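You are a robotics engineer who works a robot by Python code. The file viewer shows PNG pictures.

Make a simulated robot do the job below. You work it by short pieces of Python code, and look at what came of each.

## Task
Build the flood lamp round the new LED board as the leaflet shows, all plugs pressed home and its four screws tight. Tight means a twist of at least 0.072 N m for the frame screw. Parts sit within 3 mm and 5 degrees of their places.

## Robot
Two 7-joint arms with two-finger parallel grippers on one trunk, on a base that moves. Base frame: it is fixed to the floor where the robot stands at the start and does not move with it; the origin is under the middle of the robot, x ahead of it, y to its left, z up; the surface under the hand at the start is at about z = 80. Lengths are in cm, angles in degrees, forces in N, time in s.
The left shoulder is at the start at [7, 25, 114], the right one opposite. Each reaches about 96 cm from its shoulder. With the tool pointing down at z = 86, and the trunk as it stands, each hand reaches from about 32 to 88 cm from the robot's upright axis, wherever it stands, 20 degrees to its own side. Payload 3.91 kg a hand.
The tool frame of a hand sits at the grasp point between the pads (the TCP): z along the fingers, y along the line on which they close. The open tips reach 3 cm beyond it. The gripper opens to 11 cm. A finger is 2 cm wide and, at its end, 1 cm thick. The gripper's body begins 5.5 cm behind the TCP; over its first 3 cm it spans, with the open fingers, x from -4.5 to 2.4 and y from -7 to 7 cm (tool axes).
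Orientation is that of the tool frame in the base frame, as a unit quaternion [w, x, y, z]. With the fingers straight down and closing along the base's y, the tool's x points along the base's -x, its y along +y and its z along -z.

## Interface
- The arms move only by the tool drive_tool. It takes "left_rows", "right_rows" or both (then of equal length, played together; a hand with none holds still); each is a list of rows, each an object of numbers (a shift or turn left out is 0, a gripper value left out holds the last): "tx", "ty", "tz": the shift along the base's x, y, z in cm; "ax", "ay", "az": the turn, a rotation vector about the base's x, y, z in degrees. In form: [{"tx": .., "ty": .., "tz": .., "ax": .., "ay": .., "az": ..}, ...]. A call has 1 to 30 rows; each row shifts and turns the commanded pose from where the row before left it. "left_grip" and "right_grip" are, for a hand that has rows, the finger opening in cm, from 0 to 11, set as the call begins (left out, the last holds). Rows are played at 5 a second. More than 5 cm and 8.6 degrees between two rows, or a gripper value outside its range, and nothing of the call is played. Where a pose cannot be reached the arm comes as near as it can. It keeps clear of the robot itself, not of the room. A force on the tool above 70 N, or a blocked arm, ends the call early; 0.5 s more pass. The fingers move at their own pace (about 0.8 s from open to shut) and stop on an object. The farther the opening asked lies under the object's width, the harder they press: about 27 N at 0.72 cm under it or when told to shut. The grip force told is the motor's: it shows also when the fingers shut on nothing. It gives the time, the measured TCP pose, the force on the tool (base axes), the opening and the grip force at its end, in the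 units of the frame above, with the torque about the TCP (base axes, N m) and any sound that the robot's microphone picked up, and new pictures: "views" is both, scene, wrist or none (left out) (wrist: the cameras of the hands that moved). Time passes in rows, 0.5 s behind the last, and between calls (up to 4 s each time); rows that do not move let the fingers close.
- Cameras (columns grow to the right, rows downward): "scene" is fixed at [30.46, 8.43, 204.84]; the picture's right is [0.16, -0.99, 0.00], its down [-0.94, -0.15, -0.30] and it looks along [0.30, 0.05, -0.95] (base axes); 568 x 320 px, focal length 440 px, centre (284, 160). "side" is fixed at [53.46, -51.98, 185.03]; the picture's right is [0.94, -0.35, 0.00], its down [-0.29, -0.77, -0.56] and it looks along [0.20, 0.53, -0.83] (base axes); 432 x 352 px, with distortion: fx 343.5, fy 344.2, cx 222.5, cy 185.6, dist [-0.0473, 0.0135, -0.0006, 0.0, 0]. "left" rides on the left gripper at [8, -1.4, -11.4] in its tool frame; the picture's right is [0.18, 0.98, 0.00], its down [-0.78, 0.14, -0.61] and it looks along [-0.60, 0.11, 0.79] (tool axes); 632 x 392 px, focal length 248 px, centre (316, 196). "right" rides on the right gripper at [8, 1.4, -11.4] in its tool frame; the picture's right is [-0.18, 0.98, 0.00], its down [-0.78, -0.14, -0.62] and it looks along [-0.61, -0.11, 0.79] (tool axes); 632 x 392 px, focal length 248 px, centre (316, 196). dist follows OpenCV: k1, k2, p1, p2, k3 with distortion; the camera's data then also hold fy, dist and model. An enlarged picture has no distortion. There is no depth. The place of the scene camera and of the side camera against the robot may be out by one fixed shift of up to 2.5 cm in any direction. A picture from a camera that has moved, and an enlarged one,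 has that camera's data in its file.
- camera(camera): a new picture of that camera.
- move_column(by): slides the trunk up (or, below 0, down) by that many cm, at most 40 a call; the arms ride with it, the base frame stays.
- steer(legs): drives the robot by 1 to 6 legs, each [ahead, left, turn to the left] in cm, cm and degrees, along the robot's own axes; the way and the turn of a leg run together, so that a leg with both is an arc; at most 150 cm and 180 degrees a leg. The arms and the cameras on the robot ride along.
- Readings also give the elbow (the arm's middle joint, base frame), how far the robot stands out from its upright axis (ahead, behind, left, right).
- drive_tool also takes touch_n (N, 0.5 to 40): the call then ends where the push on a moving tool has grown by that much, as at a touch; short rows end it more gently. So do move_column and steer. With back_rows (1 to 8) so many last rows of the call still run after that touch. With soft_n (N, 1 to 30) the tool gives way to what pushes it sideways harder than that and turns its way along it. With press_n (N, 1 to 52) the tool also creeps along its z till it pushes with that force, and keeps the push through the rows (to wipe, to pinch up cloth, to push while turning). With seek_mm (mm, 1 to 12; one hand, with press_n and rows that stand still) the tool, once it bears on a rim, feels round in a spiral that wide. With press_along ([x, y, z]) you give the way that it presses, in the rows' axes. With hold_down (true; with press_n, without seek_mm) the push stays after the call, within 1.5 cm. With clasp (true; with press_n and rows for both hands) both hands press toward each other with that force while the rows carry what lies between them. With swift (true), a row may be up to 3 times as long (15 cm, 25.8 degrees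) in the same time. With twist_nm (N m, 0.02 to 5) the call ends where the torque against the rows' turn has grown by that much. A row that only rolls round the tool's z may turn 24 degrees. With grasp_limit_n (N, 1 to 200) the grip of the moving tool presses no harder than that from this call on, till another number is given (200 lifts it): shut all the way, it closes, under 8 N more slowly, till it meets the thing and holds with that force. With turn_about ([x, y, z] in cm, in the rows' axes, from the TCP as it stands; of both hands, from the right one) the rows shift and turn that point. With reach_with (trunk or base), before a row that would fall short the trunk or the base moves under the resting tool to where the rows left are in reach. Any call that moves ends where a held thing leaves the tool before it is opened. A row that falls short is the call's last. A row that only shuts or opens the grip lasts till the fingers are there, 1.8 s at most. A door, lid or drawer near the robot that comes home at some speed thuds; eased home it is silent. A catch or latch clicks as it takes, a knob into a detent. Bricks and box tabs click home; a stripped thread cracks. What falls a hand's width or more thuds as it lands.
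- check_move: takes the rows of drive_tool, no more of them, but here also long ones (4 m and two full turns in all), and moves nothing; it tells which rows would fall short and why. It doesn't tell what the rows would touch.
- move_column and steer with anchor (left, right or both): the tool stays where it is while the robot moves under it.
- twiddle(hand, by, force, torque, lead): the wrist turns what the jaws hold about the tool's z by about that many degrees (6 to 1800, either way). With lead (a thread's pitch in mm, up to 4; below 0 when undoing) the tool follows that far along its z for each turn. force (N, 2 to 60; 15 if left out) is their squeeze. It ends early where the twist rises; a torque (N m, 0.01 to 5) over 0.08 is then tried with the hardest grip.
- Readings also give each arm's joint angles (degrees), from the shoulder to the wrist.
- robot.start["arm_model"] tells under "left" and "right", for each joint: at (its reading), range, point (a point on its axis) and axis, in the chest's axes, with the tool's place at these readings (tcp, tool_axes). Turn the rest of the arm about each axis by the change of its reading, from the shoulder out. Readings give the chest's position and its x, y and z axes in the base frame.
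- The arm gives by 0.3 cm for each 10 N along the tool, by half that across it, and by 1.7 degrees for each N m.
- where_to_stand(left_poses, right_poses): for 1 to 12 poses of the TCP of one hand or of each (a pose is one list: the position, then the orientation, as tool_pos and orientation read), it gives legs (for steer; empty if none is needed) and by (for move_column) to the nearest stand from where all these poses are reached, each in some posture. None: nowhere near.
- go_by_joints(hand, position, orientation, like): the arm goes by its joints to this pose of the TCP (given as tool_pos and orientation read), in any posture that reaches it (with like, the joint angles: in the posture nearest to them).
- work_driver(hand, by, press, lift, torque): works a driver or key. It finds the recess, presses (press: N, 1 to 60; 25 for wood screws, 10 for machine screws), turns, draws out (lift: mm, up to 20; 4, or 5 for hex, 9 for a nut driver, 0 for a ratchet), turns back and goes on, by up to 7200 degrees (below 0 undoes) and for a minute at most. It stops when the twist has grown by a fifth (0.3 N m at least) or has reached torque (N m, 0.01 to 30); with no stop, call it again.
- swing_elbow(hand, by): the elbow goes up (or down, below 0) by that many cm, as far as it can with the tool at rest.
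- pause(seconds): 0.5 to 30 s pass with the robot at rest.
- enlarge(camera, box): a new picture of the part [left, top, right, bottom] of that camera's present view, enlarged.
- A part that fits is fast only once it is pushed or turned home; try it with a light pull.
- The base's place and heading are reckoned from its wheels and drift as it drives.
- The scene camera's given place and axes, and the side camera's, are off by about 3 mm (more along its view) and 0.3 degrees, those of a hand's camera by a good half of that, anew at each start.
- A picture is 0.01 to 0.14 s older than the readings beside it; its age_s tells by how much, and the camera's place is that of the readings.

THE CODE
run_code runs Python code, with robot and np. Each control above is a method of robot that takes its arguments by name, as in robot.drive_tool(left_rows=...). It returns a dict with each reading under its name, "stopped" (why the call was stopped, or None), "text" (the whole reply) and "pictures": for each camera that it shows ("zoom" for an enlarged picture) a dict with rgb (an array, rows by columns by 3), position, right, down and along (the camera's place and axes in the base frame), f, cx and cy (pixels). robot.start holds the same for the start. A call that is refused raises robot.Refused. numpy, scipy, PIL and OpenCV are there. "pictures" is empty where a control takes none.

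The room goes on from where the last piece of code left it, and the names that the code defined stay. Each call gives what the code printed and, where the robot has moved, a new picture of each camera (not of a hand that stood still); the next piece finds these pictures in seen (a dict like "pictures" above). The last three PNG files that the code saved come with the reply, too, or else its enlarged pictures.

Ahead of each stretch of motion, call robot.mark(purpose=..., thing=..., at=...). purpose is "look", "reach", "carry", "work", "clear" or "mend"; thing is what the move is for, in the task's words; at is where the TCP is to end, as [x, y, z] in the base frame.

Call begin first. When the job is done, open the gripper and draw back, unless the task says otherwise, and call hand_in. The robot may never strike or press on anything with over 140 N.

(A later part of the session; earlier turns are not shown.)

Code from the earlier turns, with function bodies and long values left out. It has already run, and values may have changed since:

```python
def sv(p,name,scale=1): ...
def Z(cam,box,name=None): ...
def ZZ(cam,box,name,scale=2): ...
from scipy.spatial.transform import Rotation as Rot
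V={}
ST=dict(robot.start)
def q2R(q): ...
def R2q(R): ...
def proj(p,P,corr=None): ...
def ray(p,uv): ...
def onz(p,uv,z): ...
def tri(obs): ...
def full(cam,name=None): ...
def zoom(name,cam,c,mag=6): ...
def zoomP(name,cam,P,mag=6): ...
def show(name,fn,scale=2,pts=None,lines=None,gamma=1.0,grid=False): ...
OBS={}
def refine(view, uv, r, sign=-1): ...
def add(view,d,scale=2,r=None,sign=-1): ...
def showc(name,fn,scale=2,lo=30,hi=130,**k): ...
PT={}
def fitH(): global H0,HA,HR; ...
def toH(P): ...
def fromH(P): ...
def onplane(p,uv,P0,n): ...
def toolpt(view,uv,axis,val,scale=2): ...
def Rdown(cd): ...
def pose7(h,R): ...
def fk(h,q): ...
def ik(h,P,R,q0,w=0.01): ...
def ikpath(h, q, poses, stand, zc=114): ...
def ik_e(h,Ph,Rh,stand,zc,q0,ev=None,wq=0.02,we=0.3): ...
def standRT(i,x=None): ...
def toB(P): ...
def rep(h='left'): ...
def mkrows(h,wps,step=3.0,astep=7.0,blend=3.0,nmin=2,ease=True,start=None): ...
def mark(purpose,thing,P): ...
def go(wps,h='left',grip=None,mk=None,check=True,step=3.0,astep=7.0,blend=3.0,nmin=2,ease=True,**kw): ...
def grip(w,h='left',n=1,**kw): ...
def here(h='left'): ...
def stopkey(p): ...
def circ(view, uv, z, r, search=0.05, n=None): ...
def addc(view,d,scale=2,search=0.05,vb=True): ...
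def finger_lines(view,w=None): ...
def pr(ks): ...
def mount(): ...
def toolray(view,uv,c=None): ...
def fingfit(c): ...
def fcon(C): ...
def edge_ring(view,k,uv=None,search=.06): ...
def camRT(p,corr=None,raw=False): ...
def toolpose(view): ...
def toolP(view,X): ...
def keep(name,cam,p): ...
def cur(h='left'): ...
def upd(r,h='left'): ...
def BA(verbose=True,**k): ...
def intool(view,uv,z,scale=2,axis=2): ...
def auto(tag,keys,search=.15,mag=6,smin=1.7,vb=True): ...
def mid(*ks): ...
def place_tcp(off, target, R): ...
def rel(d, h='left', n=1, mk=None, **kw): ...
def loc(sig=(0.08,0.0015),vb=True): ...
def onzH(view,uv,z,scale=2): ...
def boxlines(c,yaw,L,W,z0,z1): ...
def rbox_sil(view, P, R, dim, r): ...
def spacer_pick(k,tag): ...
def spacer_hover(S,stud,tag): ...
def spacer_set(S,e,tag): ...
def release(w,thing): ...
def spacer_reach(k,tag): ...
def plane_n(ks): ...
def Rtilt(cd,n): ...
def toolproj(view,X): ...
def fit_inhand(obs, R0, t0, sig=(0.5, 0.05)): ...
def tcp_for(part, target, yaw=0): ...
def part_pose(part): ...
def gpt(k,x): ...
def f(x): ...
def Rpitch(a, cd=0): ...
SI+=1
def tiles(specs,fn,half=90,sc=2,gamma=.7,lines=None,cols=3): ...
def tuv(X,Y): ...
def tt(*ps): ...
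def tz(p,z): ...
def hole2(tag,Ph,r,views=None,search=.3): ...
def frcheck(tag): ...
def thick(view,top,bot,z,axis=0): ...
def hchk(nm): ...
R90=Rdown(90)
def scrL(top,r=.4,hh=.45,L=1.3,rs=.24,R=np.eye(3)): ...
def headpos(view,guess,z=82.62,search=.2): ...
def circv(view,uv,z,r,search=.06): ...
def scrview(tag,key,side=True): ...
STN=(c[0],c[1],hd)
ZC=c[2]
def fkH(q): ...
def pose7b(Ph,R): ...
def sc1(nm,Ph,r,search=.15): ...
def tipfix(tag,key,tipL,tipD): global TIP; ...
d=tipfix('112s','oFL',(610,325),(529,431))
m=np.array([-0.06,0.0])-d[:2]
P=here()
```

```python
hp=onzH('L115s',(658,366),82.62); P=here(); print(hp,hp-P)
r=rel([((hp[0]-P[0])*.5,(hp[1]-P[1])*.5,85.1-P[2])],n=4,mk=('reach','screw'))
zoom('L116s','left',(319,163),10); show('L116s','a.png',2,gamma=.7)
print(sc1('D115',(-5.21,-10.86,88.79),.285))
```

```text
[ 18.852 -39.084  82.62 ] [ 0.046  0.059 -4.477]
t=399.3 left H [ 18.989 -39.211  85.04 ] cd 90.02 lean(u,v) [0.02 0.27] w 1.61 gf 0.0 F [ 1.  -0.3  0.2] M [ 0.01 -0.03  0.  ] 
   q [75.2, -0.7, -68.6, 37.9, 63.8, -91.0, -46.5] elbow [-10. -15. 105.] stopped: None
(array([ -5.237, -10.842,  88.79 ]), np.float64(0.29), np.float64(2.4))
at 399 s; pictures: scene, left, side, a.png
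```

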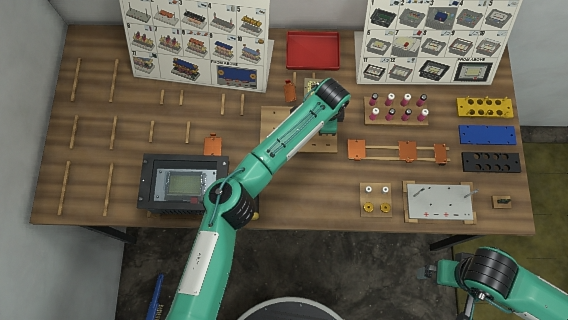

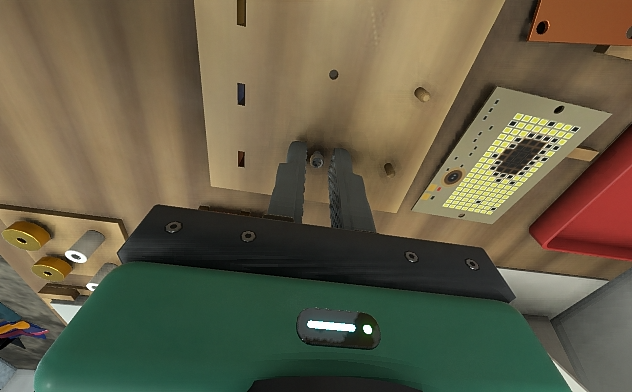

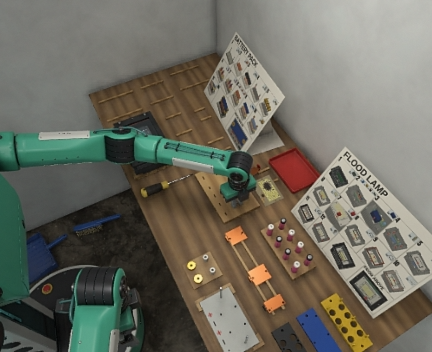

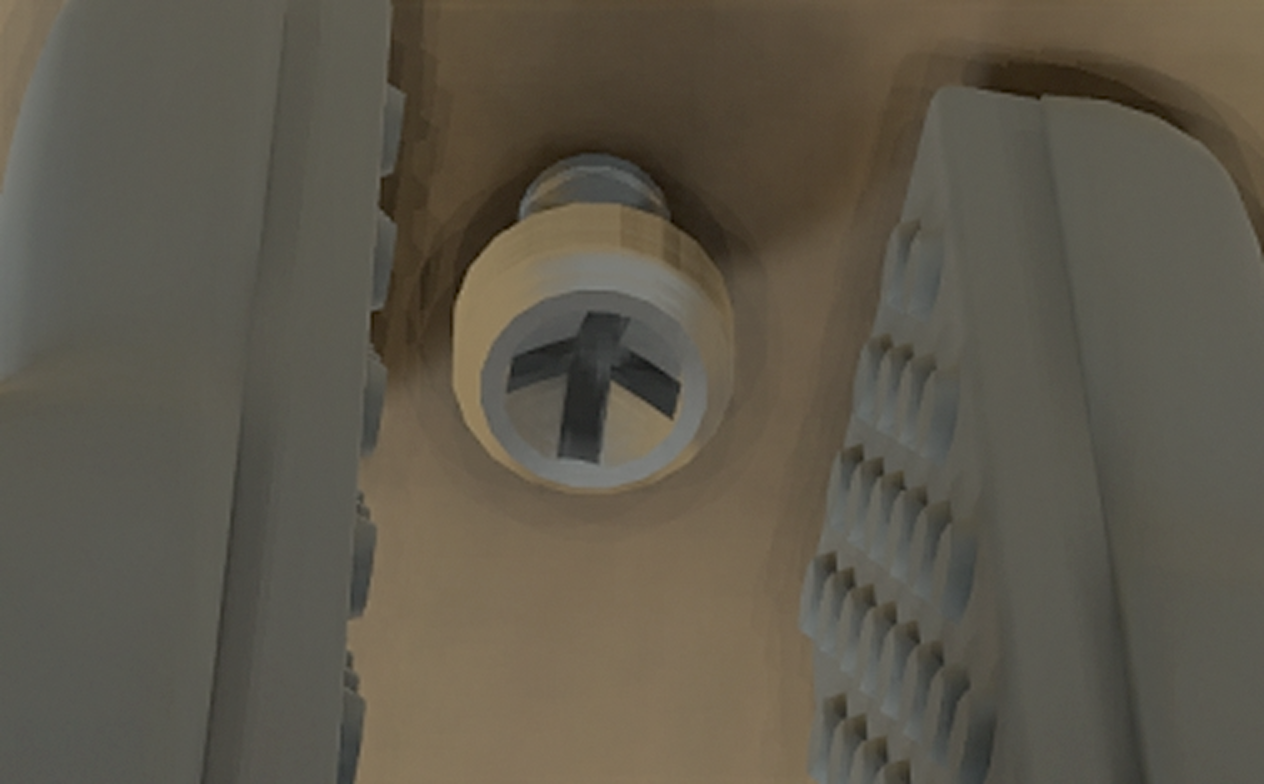

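```python
mark('reach','screw',cur()[0]); grip(0)
PT['oNR']=fromH((-5.235,-10.85,88.79)); PT['oMR']=fromH((-0.037,-10.89,88.79)); OBS['oNR']={}; OBS['oMR']={}
P=here(); o=toH(PT['oNR'])
r=go([(P+[0,0,4],R90),((11,-29,95),R90),((o[0]+.05,o[1]-.1,95.8),R90),((o[0]+.05,o[1]-.1,93.55),R90)],mk=('carry','screw'),step=2.5,blend=[1.5,3,1,1])
TIP=np.array([0.07,0,4.15])
auto('L117','oMR',search=.3); loc(); scrview('117s','oNR')
```

```text
extra: {'left_mean force': [-0.44, -0.04, 0.01], 'right_mean force': [0.25, -0.01, -0.43]}
t=399.9 left H [ 18.895 -39.109  85.097] cd 90.07 lean(u,v) [-0.06  0.32] w 0.82 gf 27.1 F [0.2 0.6 0.6] M [ 0.    0.03 -0.02] 
   q [75.3, -0.7, -68.6, 37.9, 63.8, -91.1, -46.5] elbow [-10. -15. 105.] stopped: None
t=405.0 left H [ -5.153 -10.994  93.589] cd 90.03 lean(u,v) [-0.15 -0.15] w 0.82 gf 26.9 F [ 0.1 -0.4 -0.1] M [ 0.03 -0.01  0.01] 
   q [69.7, 57.0, -67.5, 119.1, 83.0, -99.7, -22.8] elbow [-21.  22. 107.] stopped: None
oMR -0.22,-0.02 r0.37 s2.8
loc n 1 adj [0.175 0.056 0.032] [ 0.01 -0.04  0.03] rms 0.18
tip-hole [ 0.268 -0.05   0.681]
at 405 s; pictures: scene, left, side, a.png, b.png
```

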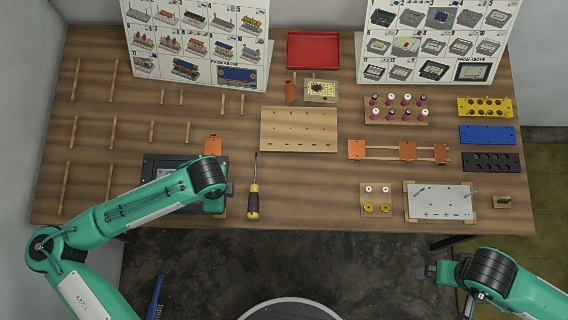

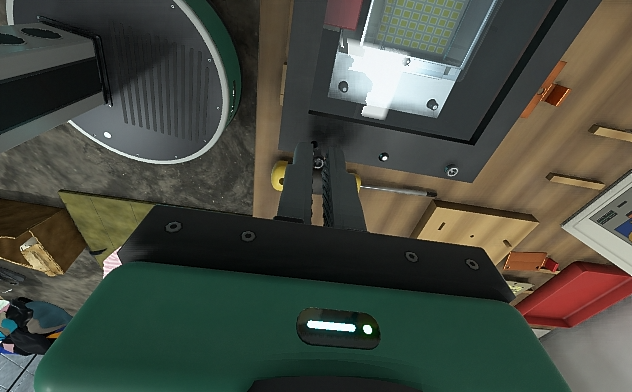

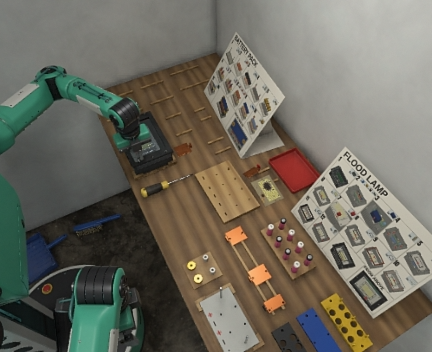

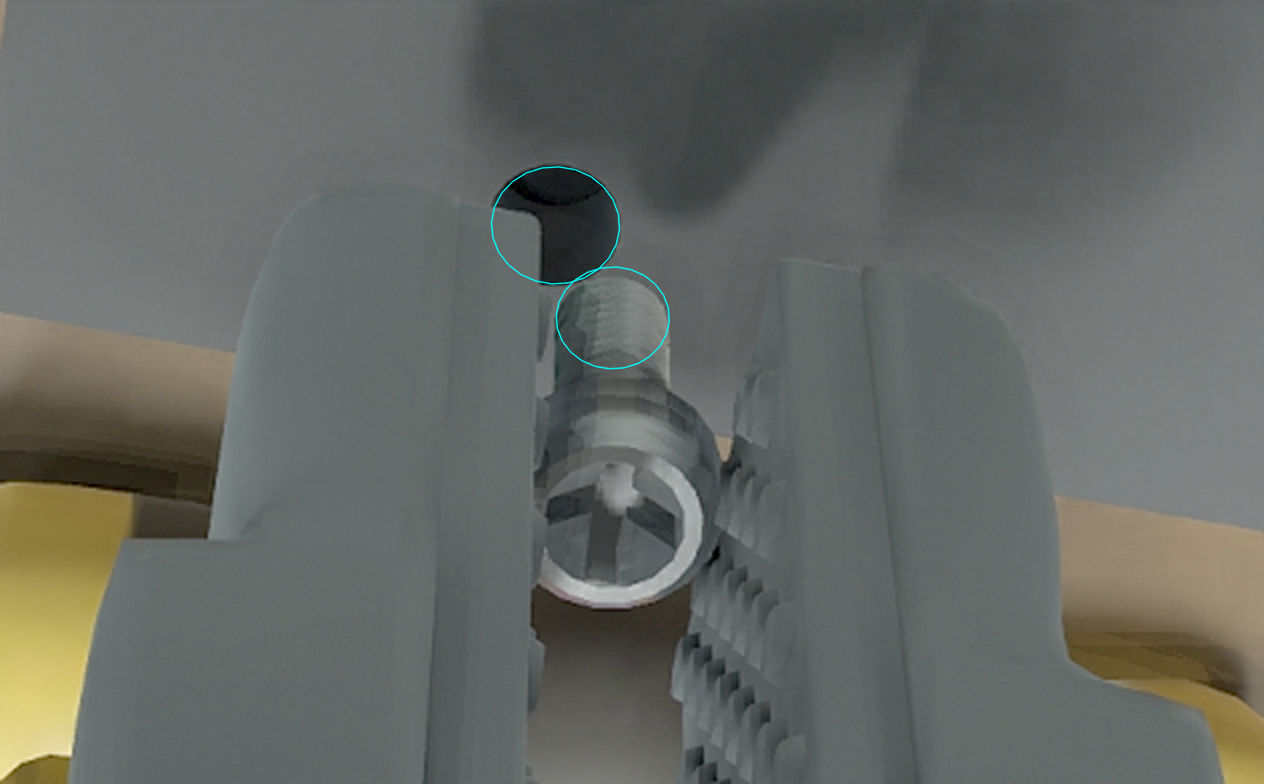

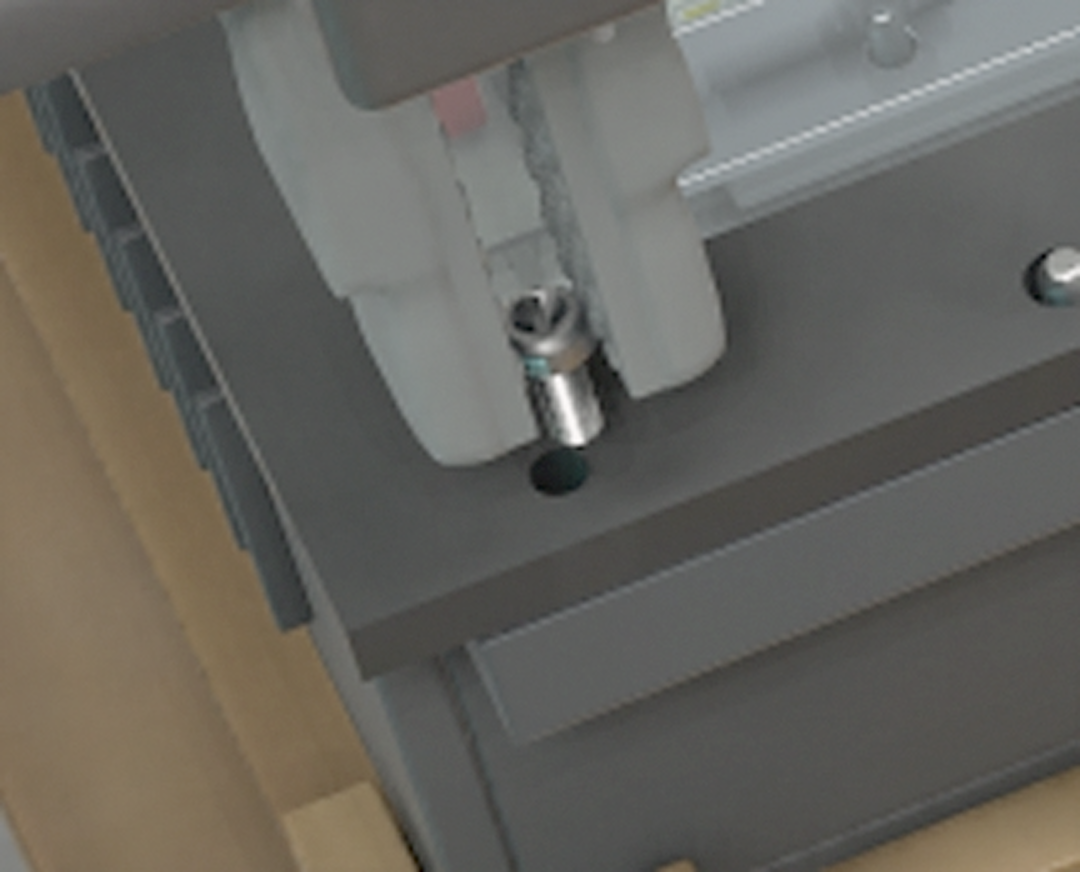

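```python
OBS['oNR']['L117s']=np.array((555,223))/2; loc()
d=tipfix('117s','oNR',(612,326),(577,424))
m=np.array([0.06,-0.03])-d[:2]; print(m)
r=rel([(m[0]*.68,m[1]*.8,-0.25),(0,0,-d[2]+0.25-1.2)],n=[2,7],mk=('carry','screw'),touch_n=4)
auto('L118','oMR',search=.3); loc(); scrview('118s','oNR')
```

```text
loc n 2 adj [0.182 0.045 0.027] [ 0.01 -0.03  0.05] rms 0.35
hole [ -5.232 -10.849  88.793] [0.003 0.003] tip [ -4.958 -10.949  89.466] [0.001 0.001] TIP [0.033 0.004 4.151] tip-hole [ 0.275 -0.101  0.673]
[-0.215  0.071]
  extra: {'stopped in row 6 (left hand)': "the force on the tool changed by as much as was asked; the commanded pose now lies on the row's line, as far along as the tool got"}
t=406.7 left H [ -5.217 -10.951  93.045] cd 90.02 lean(u,v) [-0.11 -0.19] w 0.82 gf 26.8 F [0.1 0.3 0.1] M [ 0.    0.01 -0.01] 
   q [69.1, 57.2, -67.7, 119.3, 82.4, -99.2, -22.9] elbow [-21.  22. 107.] stopped: stopped in row 6 (left hand): the force on the tool changed by as much as was asked; the commanded pose now lies on the row's line, as far along as the tool got
oMR -0.15,-0.06 r0.37 s2.8
loc n 1 adj [0.121 0.078 0.015] [ 0.02 -0.03  0.02] rms 0.15
tip-hole [ 0.157 -0.016  0.118]
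at 407 s; pictures: scene, left, side, a.png, b.png
```

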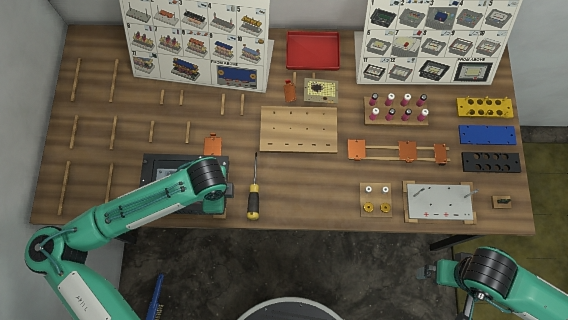

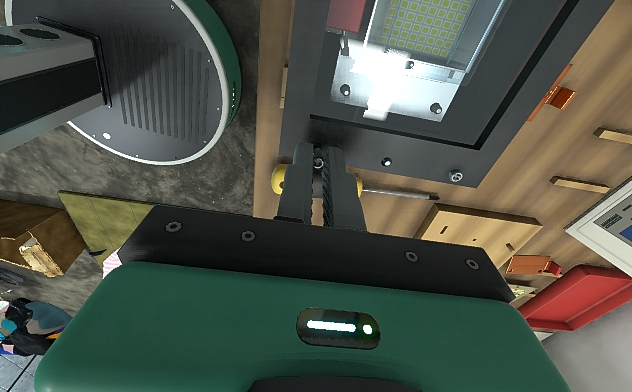

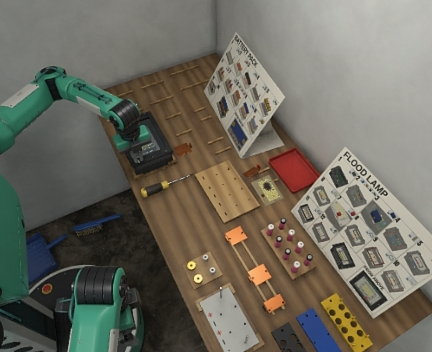

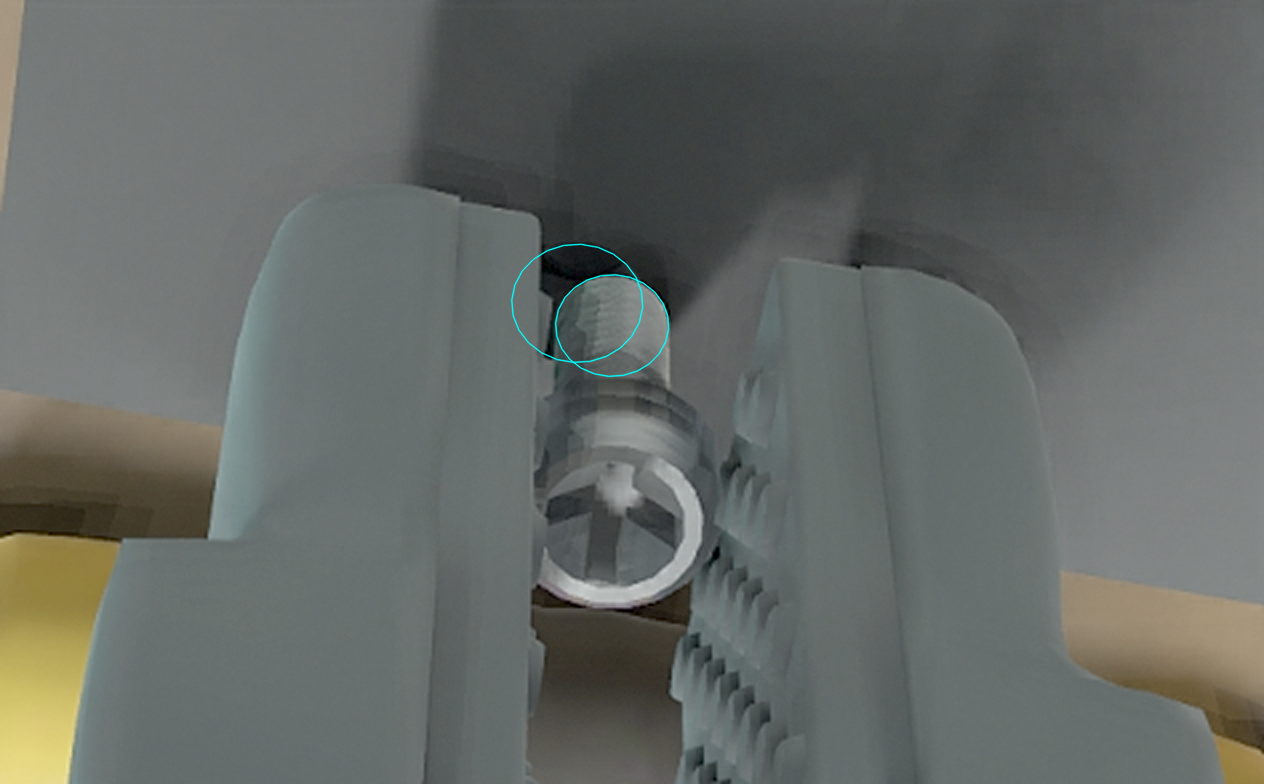

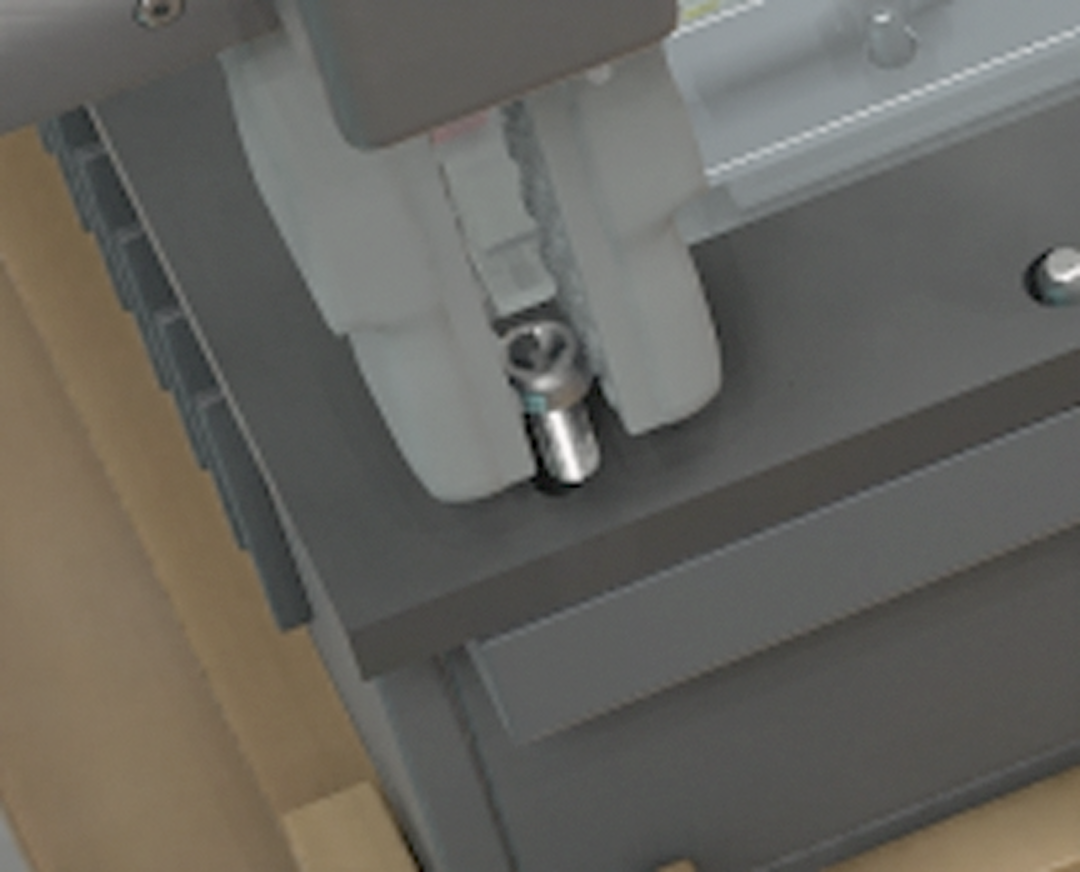

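```python
r=rel([(-0.09,-0.01,0),(0,0,-1.25)],n=[2,7],mk=('carry','screw'),touch_n=4)
auto('L119','oMR',search=.3); loc(); scrview('119s','oNR')
```

```text
extra: {'stopped in row 9 (left hand)': "the force on the tool changed by as much as was asked; the commanded pose now lies on the row's line, as far along as the tool got"}
t=409.1 left H [ -5.276 -11.023  91.88 ] cd 90.03 lean(u,v) [-0.14 -0.15] w 0.82 gf 27.1 F [0.2 1.2 0.2] M [0.03 0.01 0.03] 
   q [68.0, 57.2, -68.2, 119.3, 81.2, -98.2, -22.9] elbow [-21.  22. 106.] stopped: stopped in row 9 (left hand): the force on the tool changed by as much as was asked; the commanded pose now lies on the row's line, as far along as the tool got
oMR -0.12,-0.08 r0.37 s2.9
loc n 1 adj [0.093 0.091 0.004] [ 0.02 -0.02  0.02] rms 0.14
tip-hole [ 0.068 -0.067 -1.059]
at 409 s; pictures: scene, left, side, a.png, b.png
```

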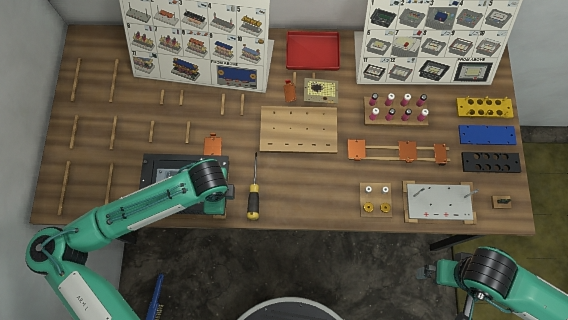

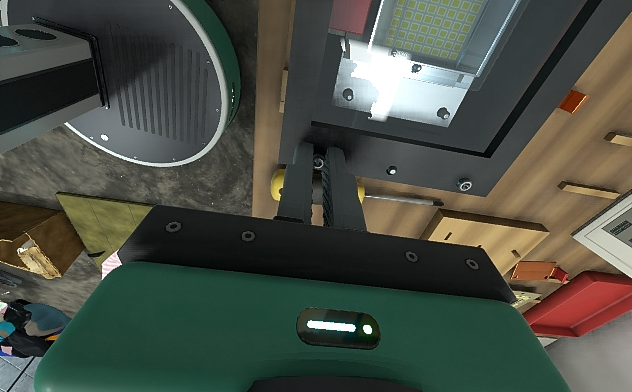

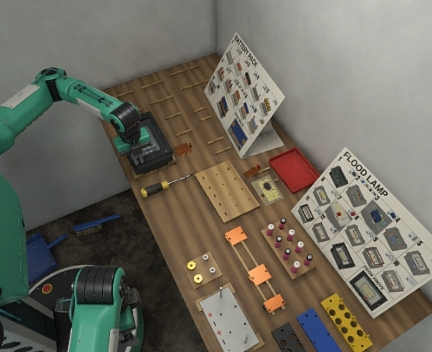

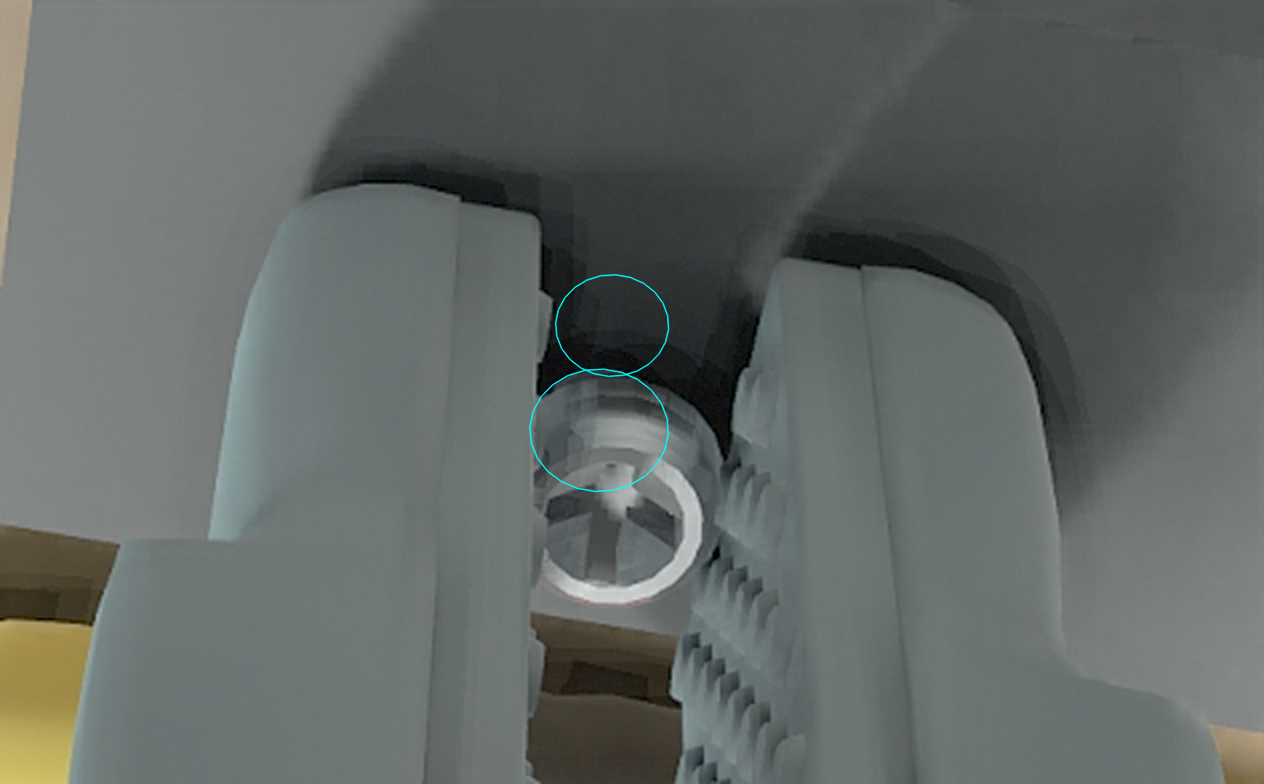

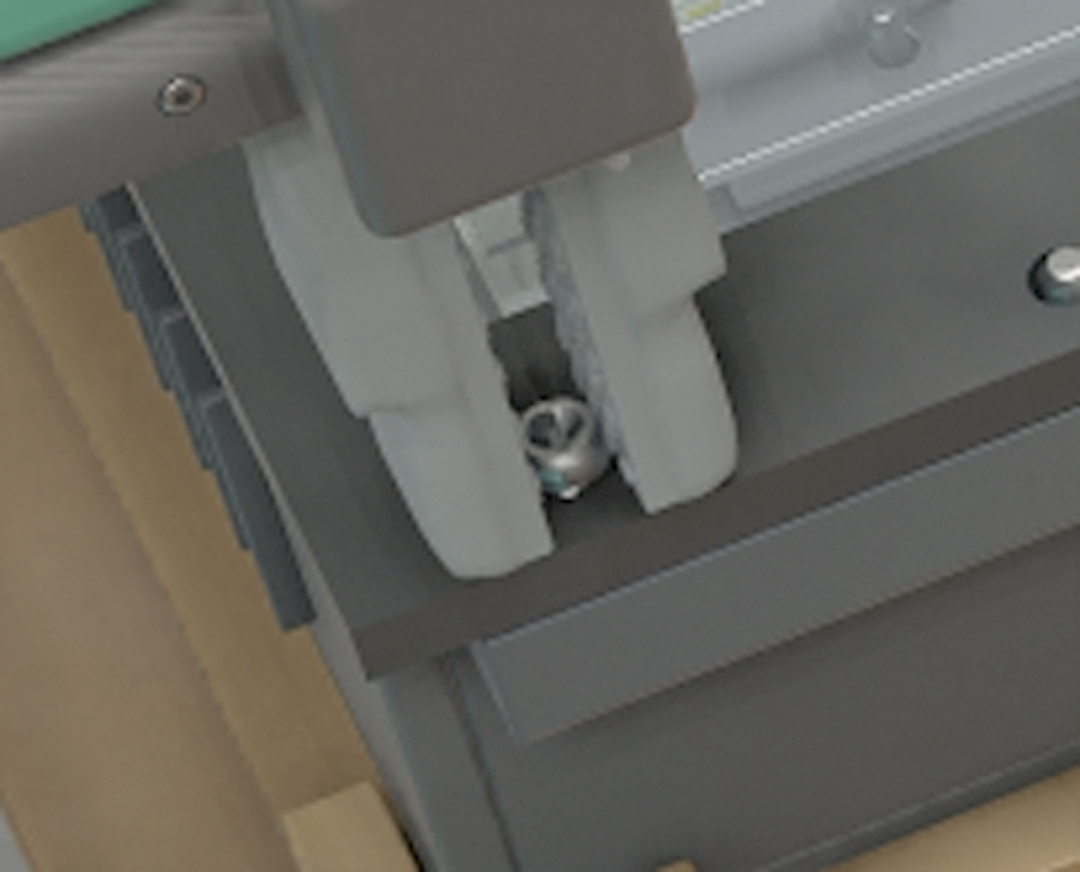

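```python
release(1.7,'screw')
zoomP('S120','scene',fromH((1,-19,81.5)),4); zoomP('D120','side',fromH((1,-19,81.5)),5.5)
show('S120','a.png',2,gamma=.7); show('D120','b.png',2.5,gamma=.7)
show('L98s' if 0 else 'L58d','c.png',2,gamma=.7)
```

```text
extra: {'left_mean force': [-0.4, 0.6, -0.51], 'right_mean force': [0.32, 0.17, 0.11]}
t=409.7 left H [ -5.283 -11.061  91.898] cd 90.03 lean(u,v) [-0.24 -0.06] w 1.71 gf 0.0 F [-0.2  0.4 -0.2] M [-0.03 -0.01 -0.01] 
   q [68.0, 57.2, -68.2, 119.3, 81.2, -98.2, -22.9] elbow [-21.  22. 106.] stopped: None
at 410 s; pictures: scene, left, side, a.png, b.png, c.png
```

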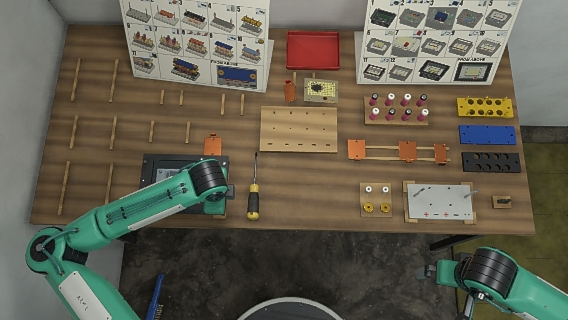

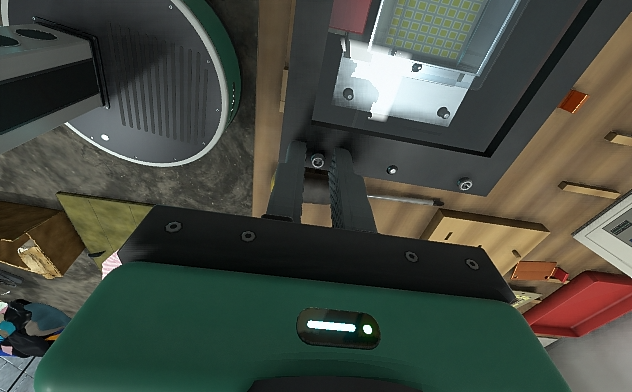

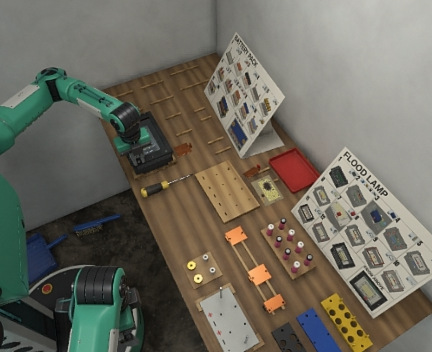

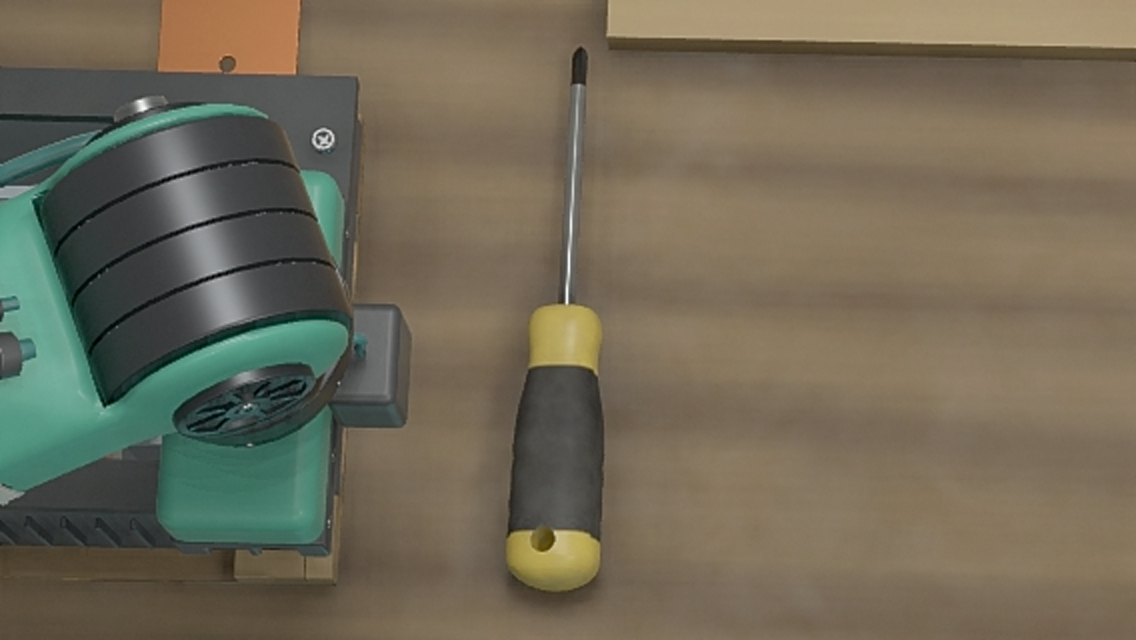

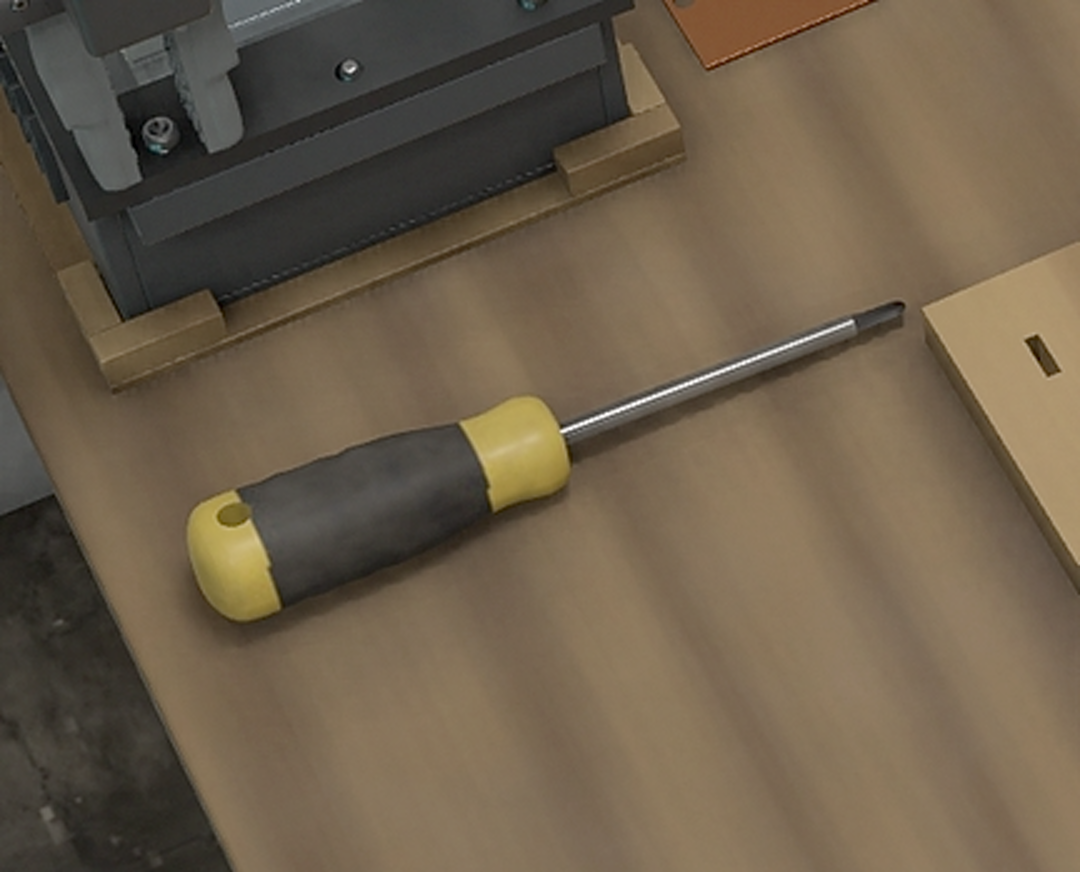

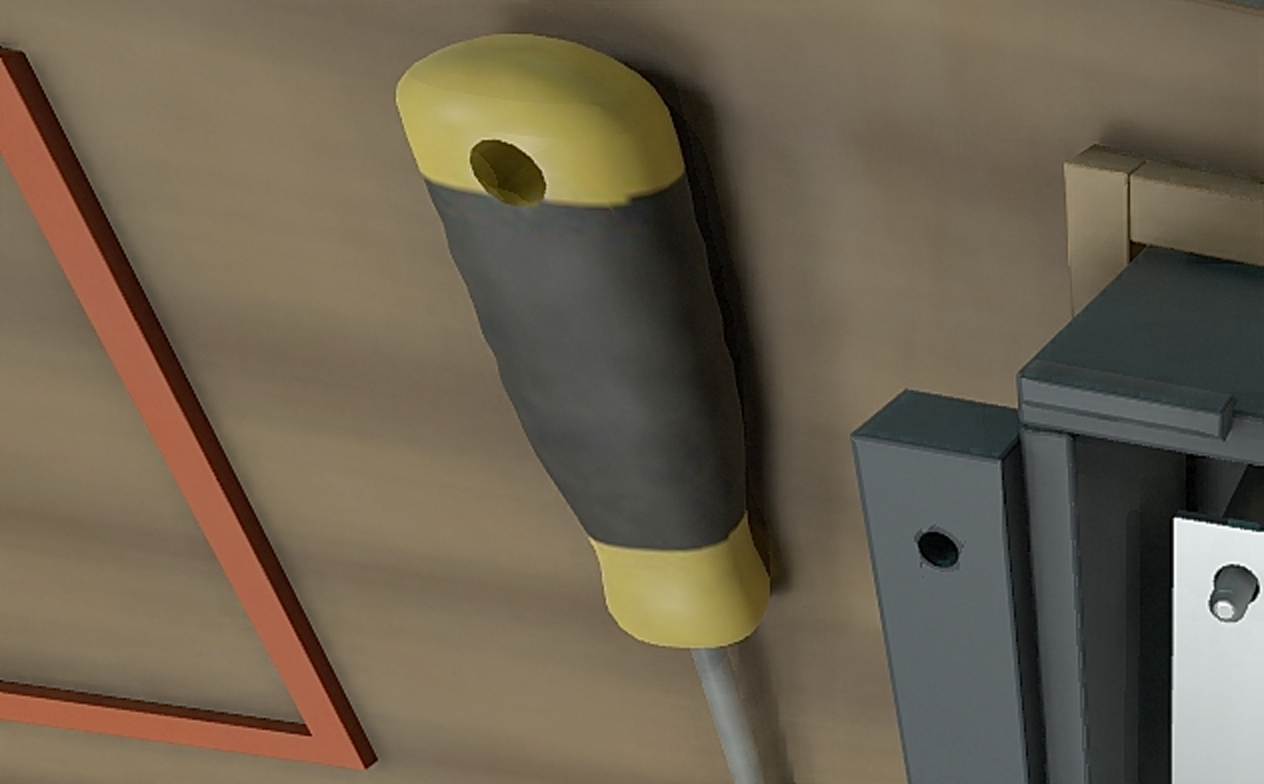

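```python
def plane(view,a,b,s):
    t,d1=ray(V[view],np.array(a)/s); _,d2=ray(V[view],np.array(b)/s); n=np.cross(d1,d2); return t,n/np.linalg.norm(n)
t1,n1=plane('S120',(580.5,60),(554,535),2); t2,n2=plane('D120',(890,313),(259.5,548),2.5)
ax=np.cross(n1,n2); ax/=np.linalg.norm(ax); ax*=np.sign((HR.T@ax)[0]); print('axis',HR.T@ax,np.degrees(np.arcsin(HR.T@ax))[1:])
tipD,e=tri([('S120',np.array((581,46))/2),('D120',np.array((905,308))/2.5)]); print('tip',toH(tipD),e)
J,e=tri([('S120',np.array((567,305))/2),('D120',np.array((563,436))/2.5)]); print('J',toH(J),e)
A=np.linalg.solve(np.array([n1,n2,ax]),[n1@t1,n2@t2,ax@tipD]); print('tip on axis',toH(A))
def onaxis(view,uv,s):
    t,d=ray(V[view],np.array(uv)/s); M=np.c_[ax,-d]; x=np.linalg.lstsq(M,t-A,rcond=None)[0]; return round(x[0],2),round(np.linalg.norm(M@x-(t-A)),2)
for uv in [(553,591),(507,555),(600,555),(508,533),(601,537),(511,470),(604,470),(515,420),(604,420),(529,367),(598,367),(530,325),(602,325),(567,305)]: print(uv,onaxis('S120',uv,2))
for uv in [(197,572),(237,489),(282,607),(330,455),(380,565),(459,424),(493,512),(567,435)]: print(uv,onaxis('D120',uv,2.5))
for s in (0,-10,-14,-16,-18,-20): print(s,toH(A+ax*s).round(2))
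print('edge',onzH('D120',(5,370),79.88,2.5),onzH('D120',(228,855),79.88,2.5))
full('scene','S120f'); zoom('S120e','scene',(252,222),8); show('S120e','a.png',2,gamma=.7)
```

```text
axis [ 0.998 -0.006 -0.066] [-0.316 -3.767]
tip [ 11.741 -18.94   80.366] [0.054 0.054]
J [  1.618 -18.901  81.032] [0.052 0.052]
tip on axis [ 11.741 -18.942  80.365]
(553, 591) (np.float64(-20.65), np.float64(0.07))
(507, 555) (np.float64(-19.45), np.float64(1.61))
(600, 555) (np.float64(-19.29), np.float64(1.66))
(508, 533) (np.float64(-18.65), np.float64(1.62))
(601, 537) (np.float64(-18.63), np.float64(1.66))
(511, 470) (np.float64(-16.35), np.float64(1.65))
(604, 470) (np.float64(-16.19), np.float64(1.65))
(515, 420) (np.float64(-14.51), np.float64(1.62))
(604, 420) (np.float64(-14.34), np.float64(1.56))
(529, 367) (np.float64(-12.51), np.float64(1.23))
(598, 367) (np.float64(-12.37), np.float64(1.24))
(530, 325) (np.float64(-10.92), np.float64(1.29))
(602, 325) (np.float64(-10.78), np.float64(1.31))
(567, 305) (np.float64(-10.09), np.float64(0.01))
(197, 572) (np.float64(-20.49), np.float64(0.02))
(237, 489) (np.float64(-18.76), np.float64(1.66))
(282, 607) (np.float64(-18.77), np.float64(1.66))
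(330, 455) (np.float64(-16.18), np.float64(1.65))
(380, 565) (np.float64(-15.99), np.float64(1.54))
(459, 424) (np.float64(-12.69), np.float64(1.24))
(493, 512) (np.float64(-12.69), np.float64(1.28))
(567, 435) (np.float64(-10.08), np.float64(0.04))
0 [ 11.74 -18.94  80.36]
-10 [  1.76 -18.89  81.02]
-14 [ -2.23 -18.86  81.28]
-16 [ -4.22 -18.85  81.42]
-18 [ -6.22 -18.84  81.55]
-20 [ -8.22 -18.83  81.68]
edge [-10.878  -8.83   79.88 ] [-10.978 -26.094  79.88 ]
at 410 s; pictures: a.png
```

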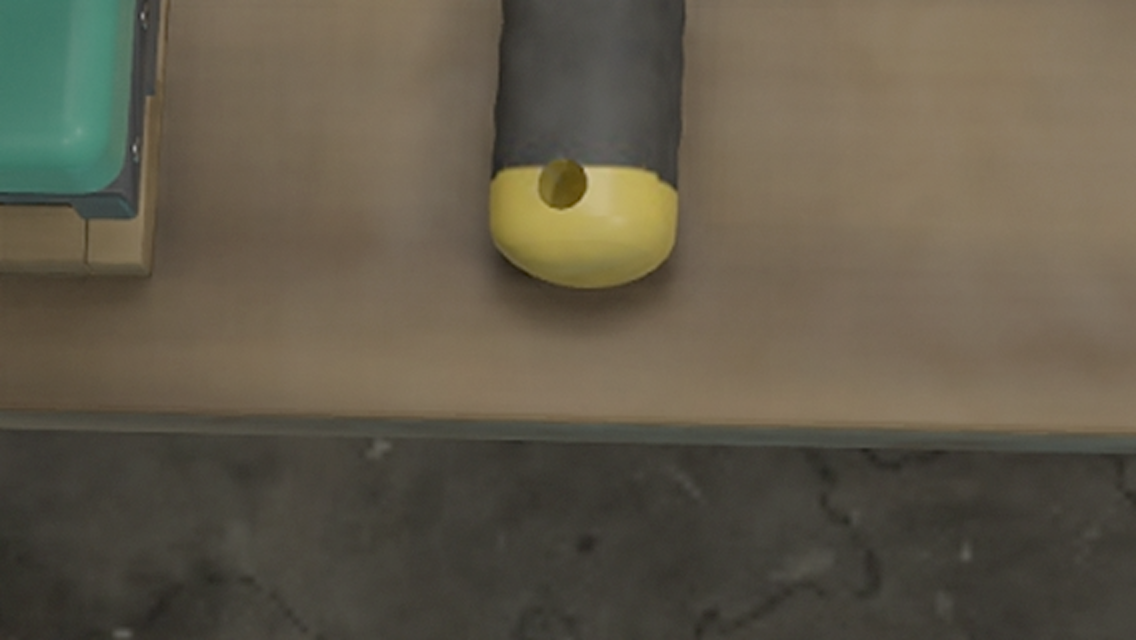

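```python
DAX=ax.copy(); DTIP=A.copy()
zt=DAX; yt=np.cross(zt,[0,0,1.]); yt/=np.linalg.norm(yt); xt=np.cross(yt,zt); RD=np.array([xt,yt,zt]).T; print((HR.T@RD).round(3))
def slerp(Ra,Rb,a): return Rot.from_rotvec(Rot.from_matrix(Rb@Ra.T).as_rotvec()*a).as_matrix()@Ra
def simpath(wps,q=None,start=None,every=2,**k):
    rows=mkrows('left',[(fromH(w[0]),w[1]) for w in wps],start=start,**k); P,R=cur() if start is None else start; Rb=standRT(SI)[0]
    q=np.array(ST['left_joint angles'] if q is None else q,float)
    for i,w in enumerate(rows):
        P=P+Rb@[w['tx'],w['ty'],w['tz']]; R=Rot.from_rotvec(Rb@np.radians([w['ax'],w['ay'],w['az']])).as_matrix()@R
        q,e,el=ik_e('left',toH(P),R,STN,ZC-.5,q)
        box=np.array([[x,y,z] for x in(-2.4,2.4) for y in(-7,7) for z in(-5.5,-10)]+[[-4.7,0,-5.5],[-4.7,0,-12]]); B=np.array([toH(P+R@b) for b in box]); lo=B[np.argmin(B[:,2])]
        if i%every==0 or i==len(rows)-1: print(i,toH(P).round(1),q.round(0),round(e,1),'el',el.round(0),'wr',toH(P-19*R[:,2]).round(0),'low',lo.round(1))
    if start is None: print(robot.check_move(left_rows=rows)['text'][:700])
    return q
P=here(); PG=toH(DTIP-17.7*DAX); PRE=toH(DTIP-19.2*DAX); print(PG,PRE)
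wD=[(P+[0,0,4.5],R90),((0,-22,95),slerp(R90,RD,.55)),((-4,-21,90),slerp(R90,RD,.93)),(PRE+[0,0,3],RD),(PRE,RD)]
q=simpath(wD,step=2.5,astep=7.5,blend=[2,4,3,1.5,1])
```

```text
[[ 0.066 -0.006  0.998]
 [-0.    -1.    -0.006]
 [ 0.998  0.    -0.066]]
[ -5.92  -18.844  81.528] [ -7.417 -18.836  81.626]
0 [ -5.3 -11.1  93.1] [ 69.  57. -68. 119.  83. -99. -23.] 0.0 el [-21.  22. 106.] wr [ -5. -11. 112.] low [ 1.7 -8.7 98.5]
2 [ -4.8 -12.1  96.2] [  73.   54.  -67.  119.   82. -104.  -23.] 0.0 el [-20.  20. 107.] wr [ -6. -13. 115.] low [-12.1 -14.4 101.2]
4 [ -3.8 -14.2  96. ] [  76.   49.  -72.  121.   72. -107.  -27.] 0.0 el [-17.  18. 108.] wr [ -8. -17. 114.] low [-12.  -15.9  99.7]
6 [ -2.6 -16.6  95.7] [  78.   45.  -78.  122.   61. -109.  -31.] 0.0 el [-15.  15. 108.] wr [ -9. -21. 113.] low [-11.5 -17.5  98. ]
8 [ -1.5 -19.   95.4] [  83.   40.  -87.  123.   51. -109.  -35.] 0.0 el [-13.  12. 110.] wr [-11. -25. 111.] low [-10.6 -18.7  96.4]
10 [ -0.8 -20.7  94.9] [  85.   37.  -95.  124.   40. -109.  -39.] 0.0 el [-12.  10. 111.] wr [-14. -27. 108.] low [ -9.9 -19.1  94.8]
12 [ -1.1 -21.5  93.8] [  87.   35. -105.  127.   28. -109.  -42.] 0.0 el [-11.   9. 112.] wr [-16. -27. 104.] low [ -9.8 -18.6  92.7]
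14 [ -2.2 -21.5  92.3] [  90.   32. -117.  129.   16. -109.  -42.] 0.0 el [-10.   7. 113.] wr [-19. -26.  99.] low [ -8.5 -24.3  90.2]
16 [ -3.4 -21.1  90.7] [ 101.   22. -139.  131.   11. -109.  -31.] 0.0 el [ -9.   1. 119.] wr [-22. -24.  95.] low [ -9.6 -22.6  87.4]
18 [ -5.3 -20.2  87.9] [  75.   38. -122.  130.  -22. -109.  -62.] 0.0 el [-13.  11. 105.] wr [-24. -21.  90.] low [-11.3 -20.7  83.9]
20 [ -7.4 -18.9  84. ] [  71.   39. -127.  128.  -32. -109.  -62.] 0.0 el [-15.  12. 102.] wr [-26. -19.  85.] low [-13.1 -18.8  79.6]
22 [ -7.4 -18.8  81.6] [  69.   38. -128.  125.  -34. -109.  -60.] 0.0 el [-15.  11. 101.] wr [-26. -19.  83.] low [-13.2 -18.8  77.3]
every row is in reach
at 410 s; pictures: scene, side
```

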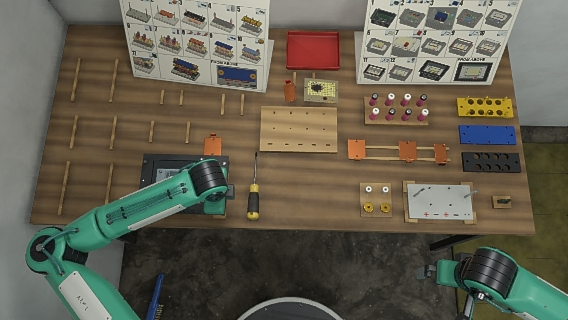

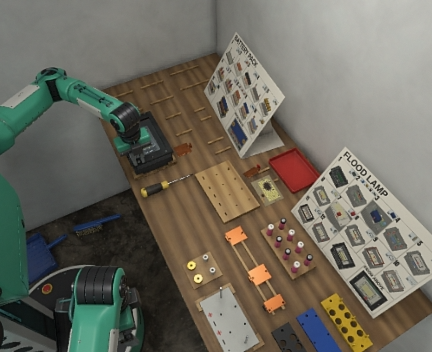

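```python
mark('clear','screw',fromH(P+[0,0,3]))
r=rel([(0,0,2.0)],n=2)
P=here(); wD[0]=(P+[0,0,2.5],R90)
r=go(wD,grip=5.4,mk=('reach','screwdriver'),step=2.5,astep=7.5,blend=[1.2,4,3,1.5,1])
full('left','L121f')
th=np.linspace(0,2*np.pi,25)
def drvL(tip,ax,R): return [[tip,tip-20.5*ax]]+[tip+s*ax+r_*(np.outer(np.cos(th),R[:,0])+np.outer(np.sin(th),R[:,1])) for s,r_ in((-18.7,1.65),(-12.6,1.25))]
show('L121f','a.png',2,lines=drvL(DTIP,DAX,RD),gamma=.8)
zoomP('D121','side',fromH((-8,-17,83)),4); show('D121','b.png',2.5,gamma=.7)
zoomP('S121','scene',fromH((-6,-15,83)),3.5); show('S121','c.png',2,gamma=.7)
```

```text
t=410.6 left H [ -5.3   -10.883  94.007] cd 90.03 lean(u,v) [-0.07 -0.16] w 1.71 gf 0.0 F [-0.3 -0.3 -0.3] M [-0.02  0.01  0.01] 
   q [69.6, 57.3, -66.9, 119.6, 83.3, -100.1, -22.7] elbow [-21.  22. 107.] stopped: None
t=415.4 left H [ -7.397 -19.001  81.617] cd -1.94 lean(u,v) [57.14 -0.48] w 5.4 gf 0.1 F [-0.2  0.5 -0.4] M [-0.03 -0.05  0.02] 
   q [69.6, 36.5, -129.4, 124.7, -32.8, -109.4, -59.1] elbow [-15.  11. 101.] stopped: None
at 415 s; pictures: scene, left, side, a.png, b.png, c.png
```

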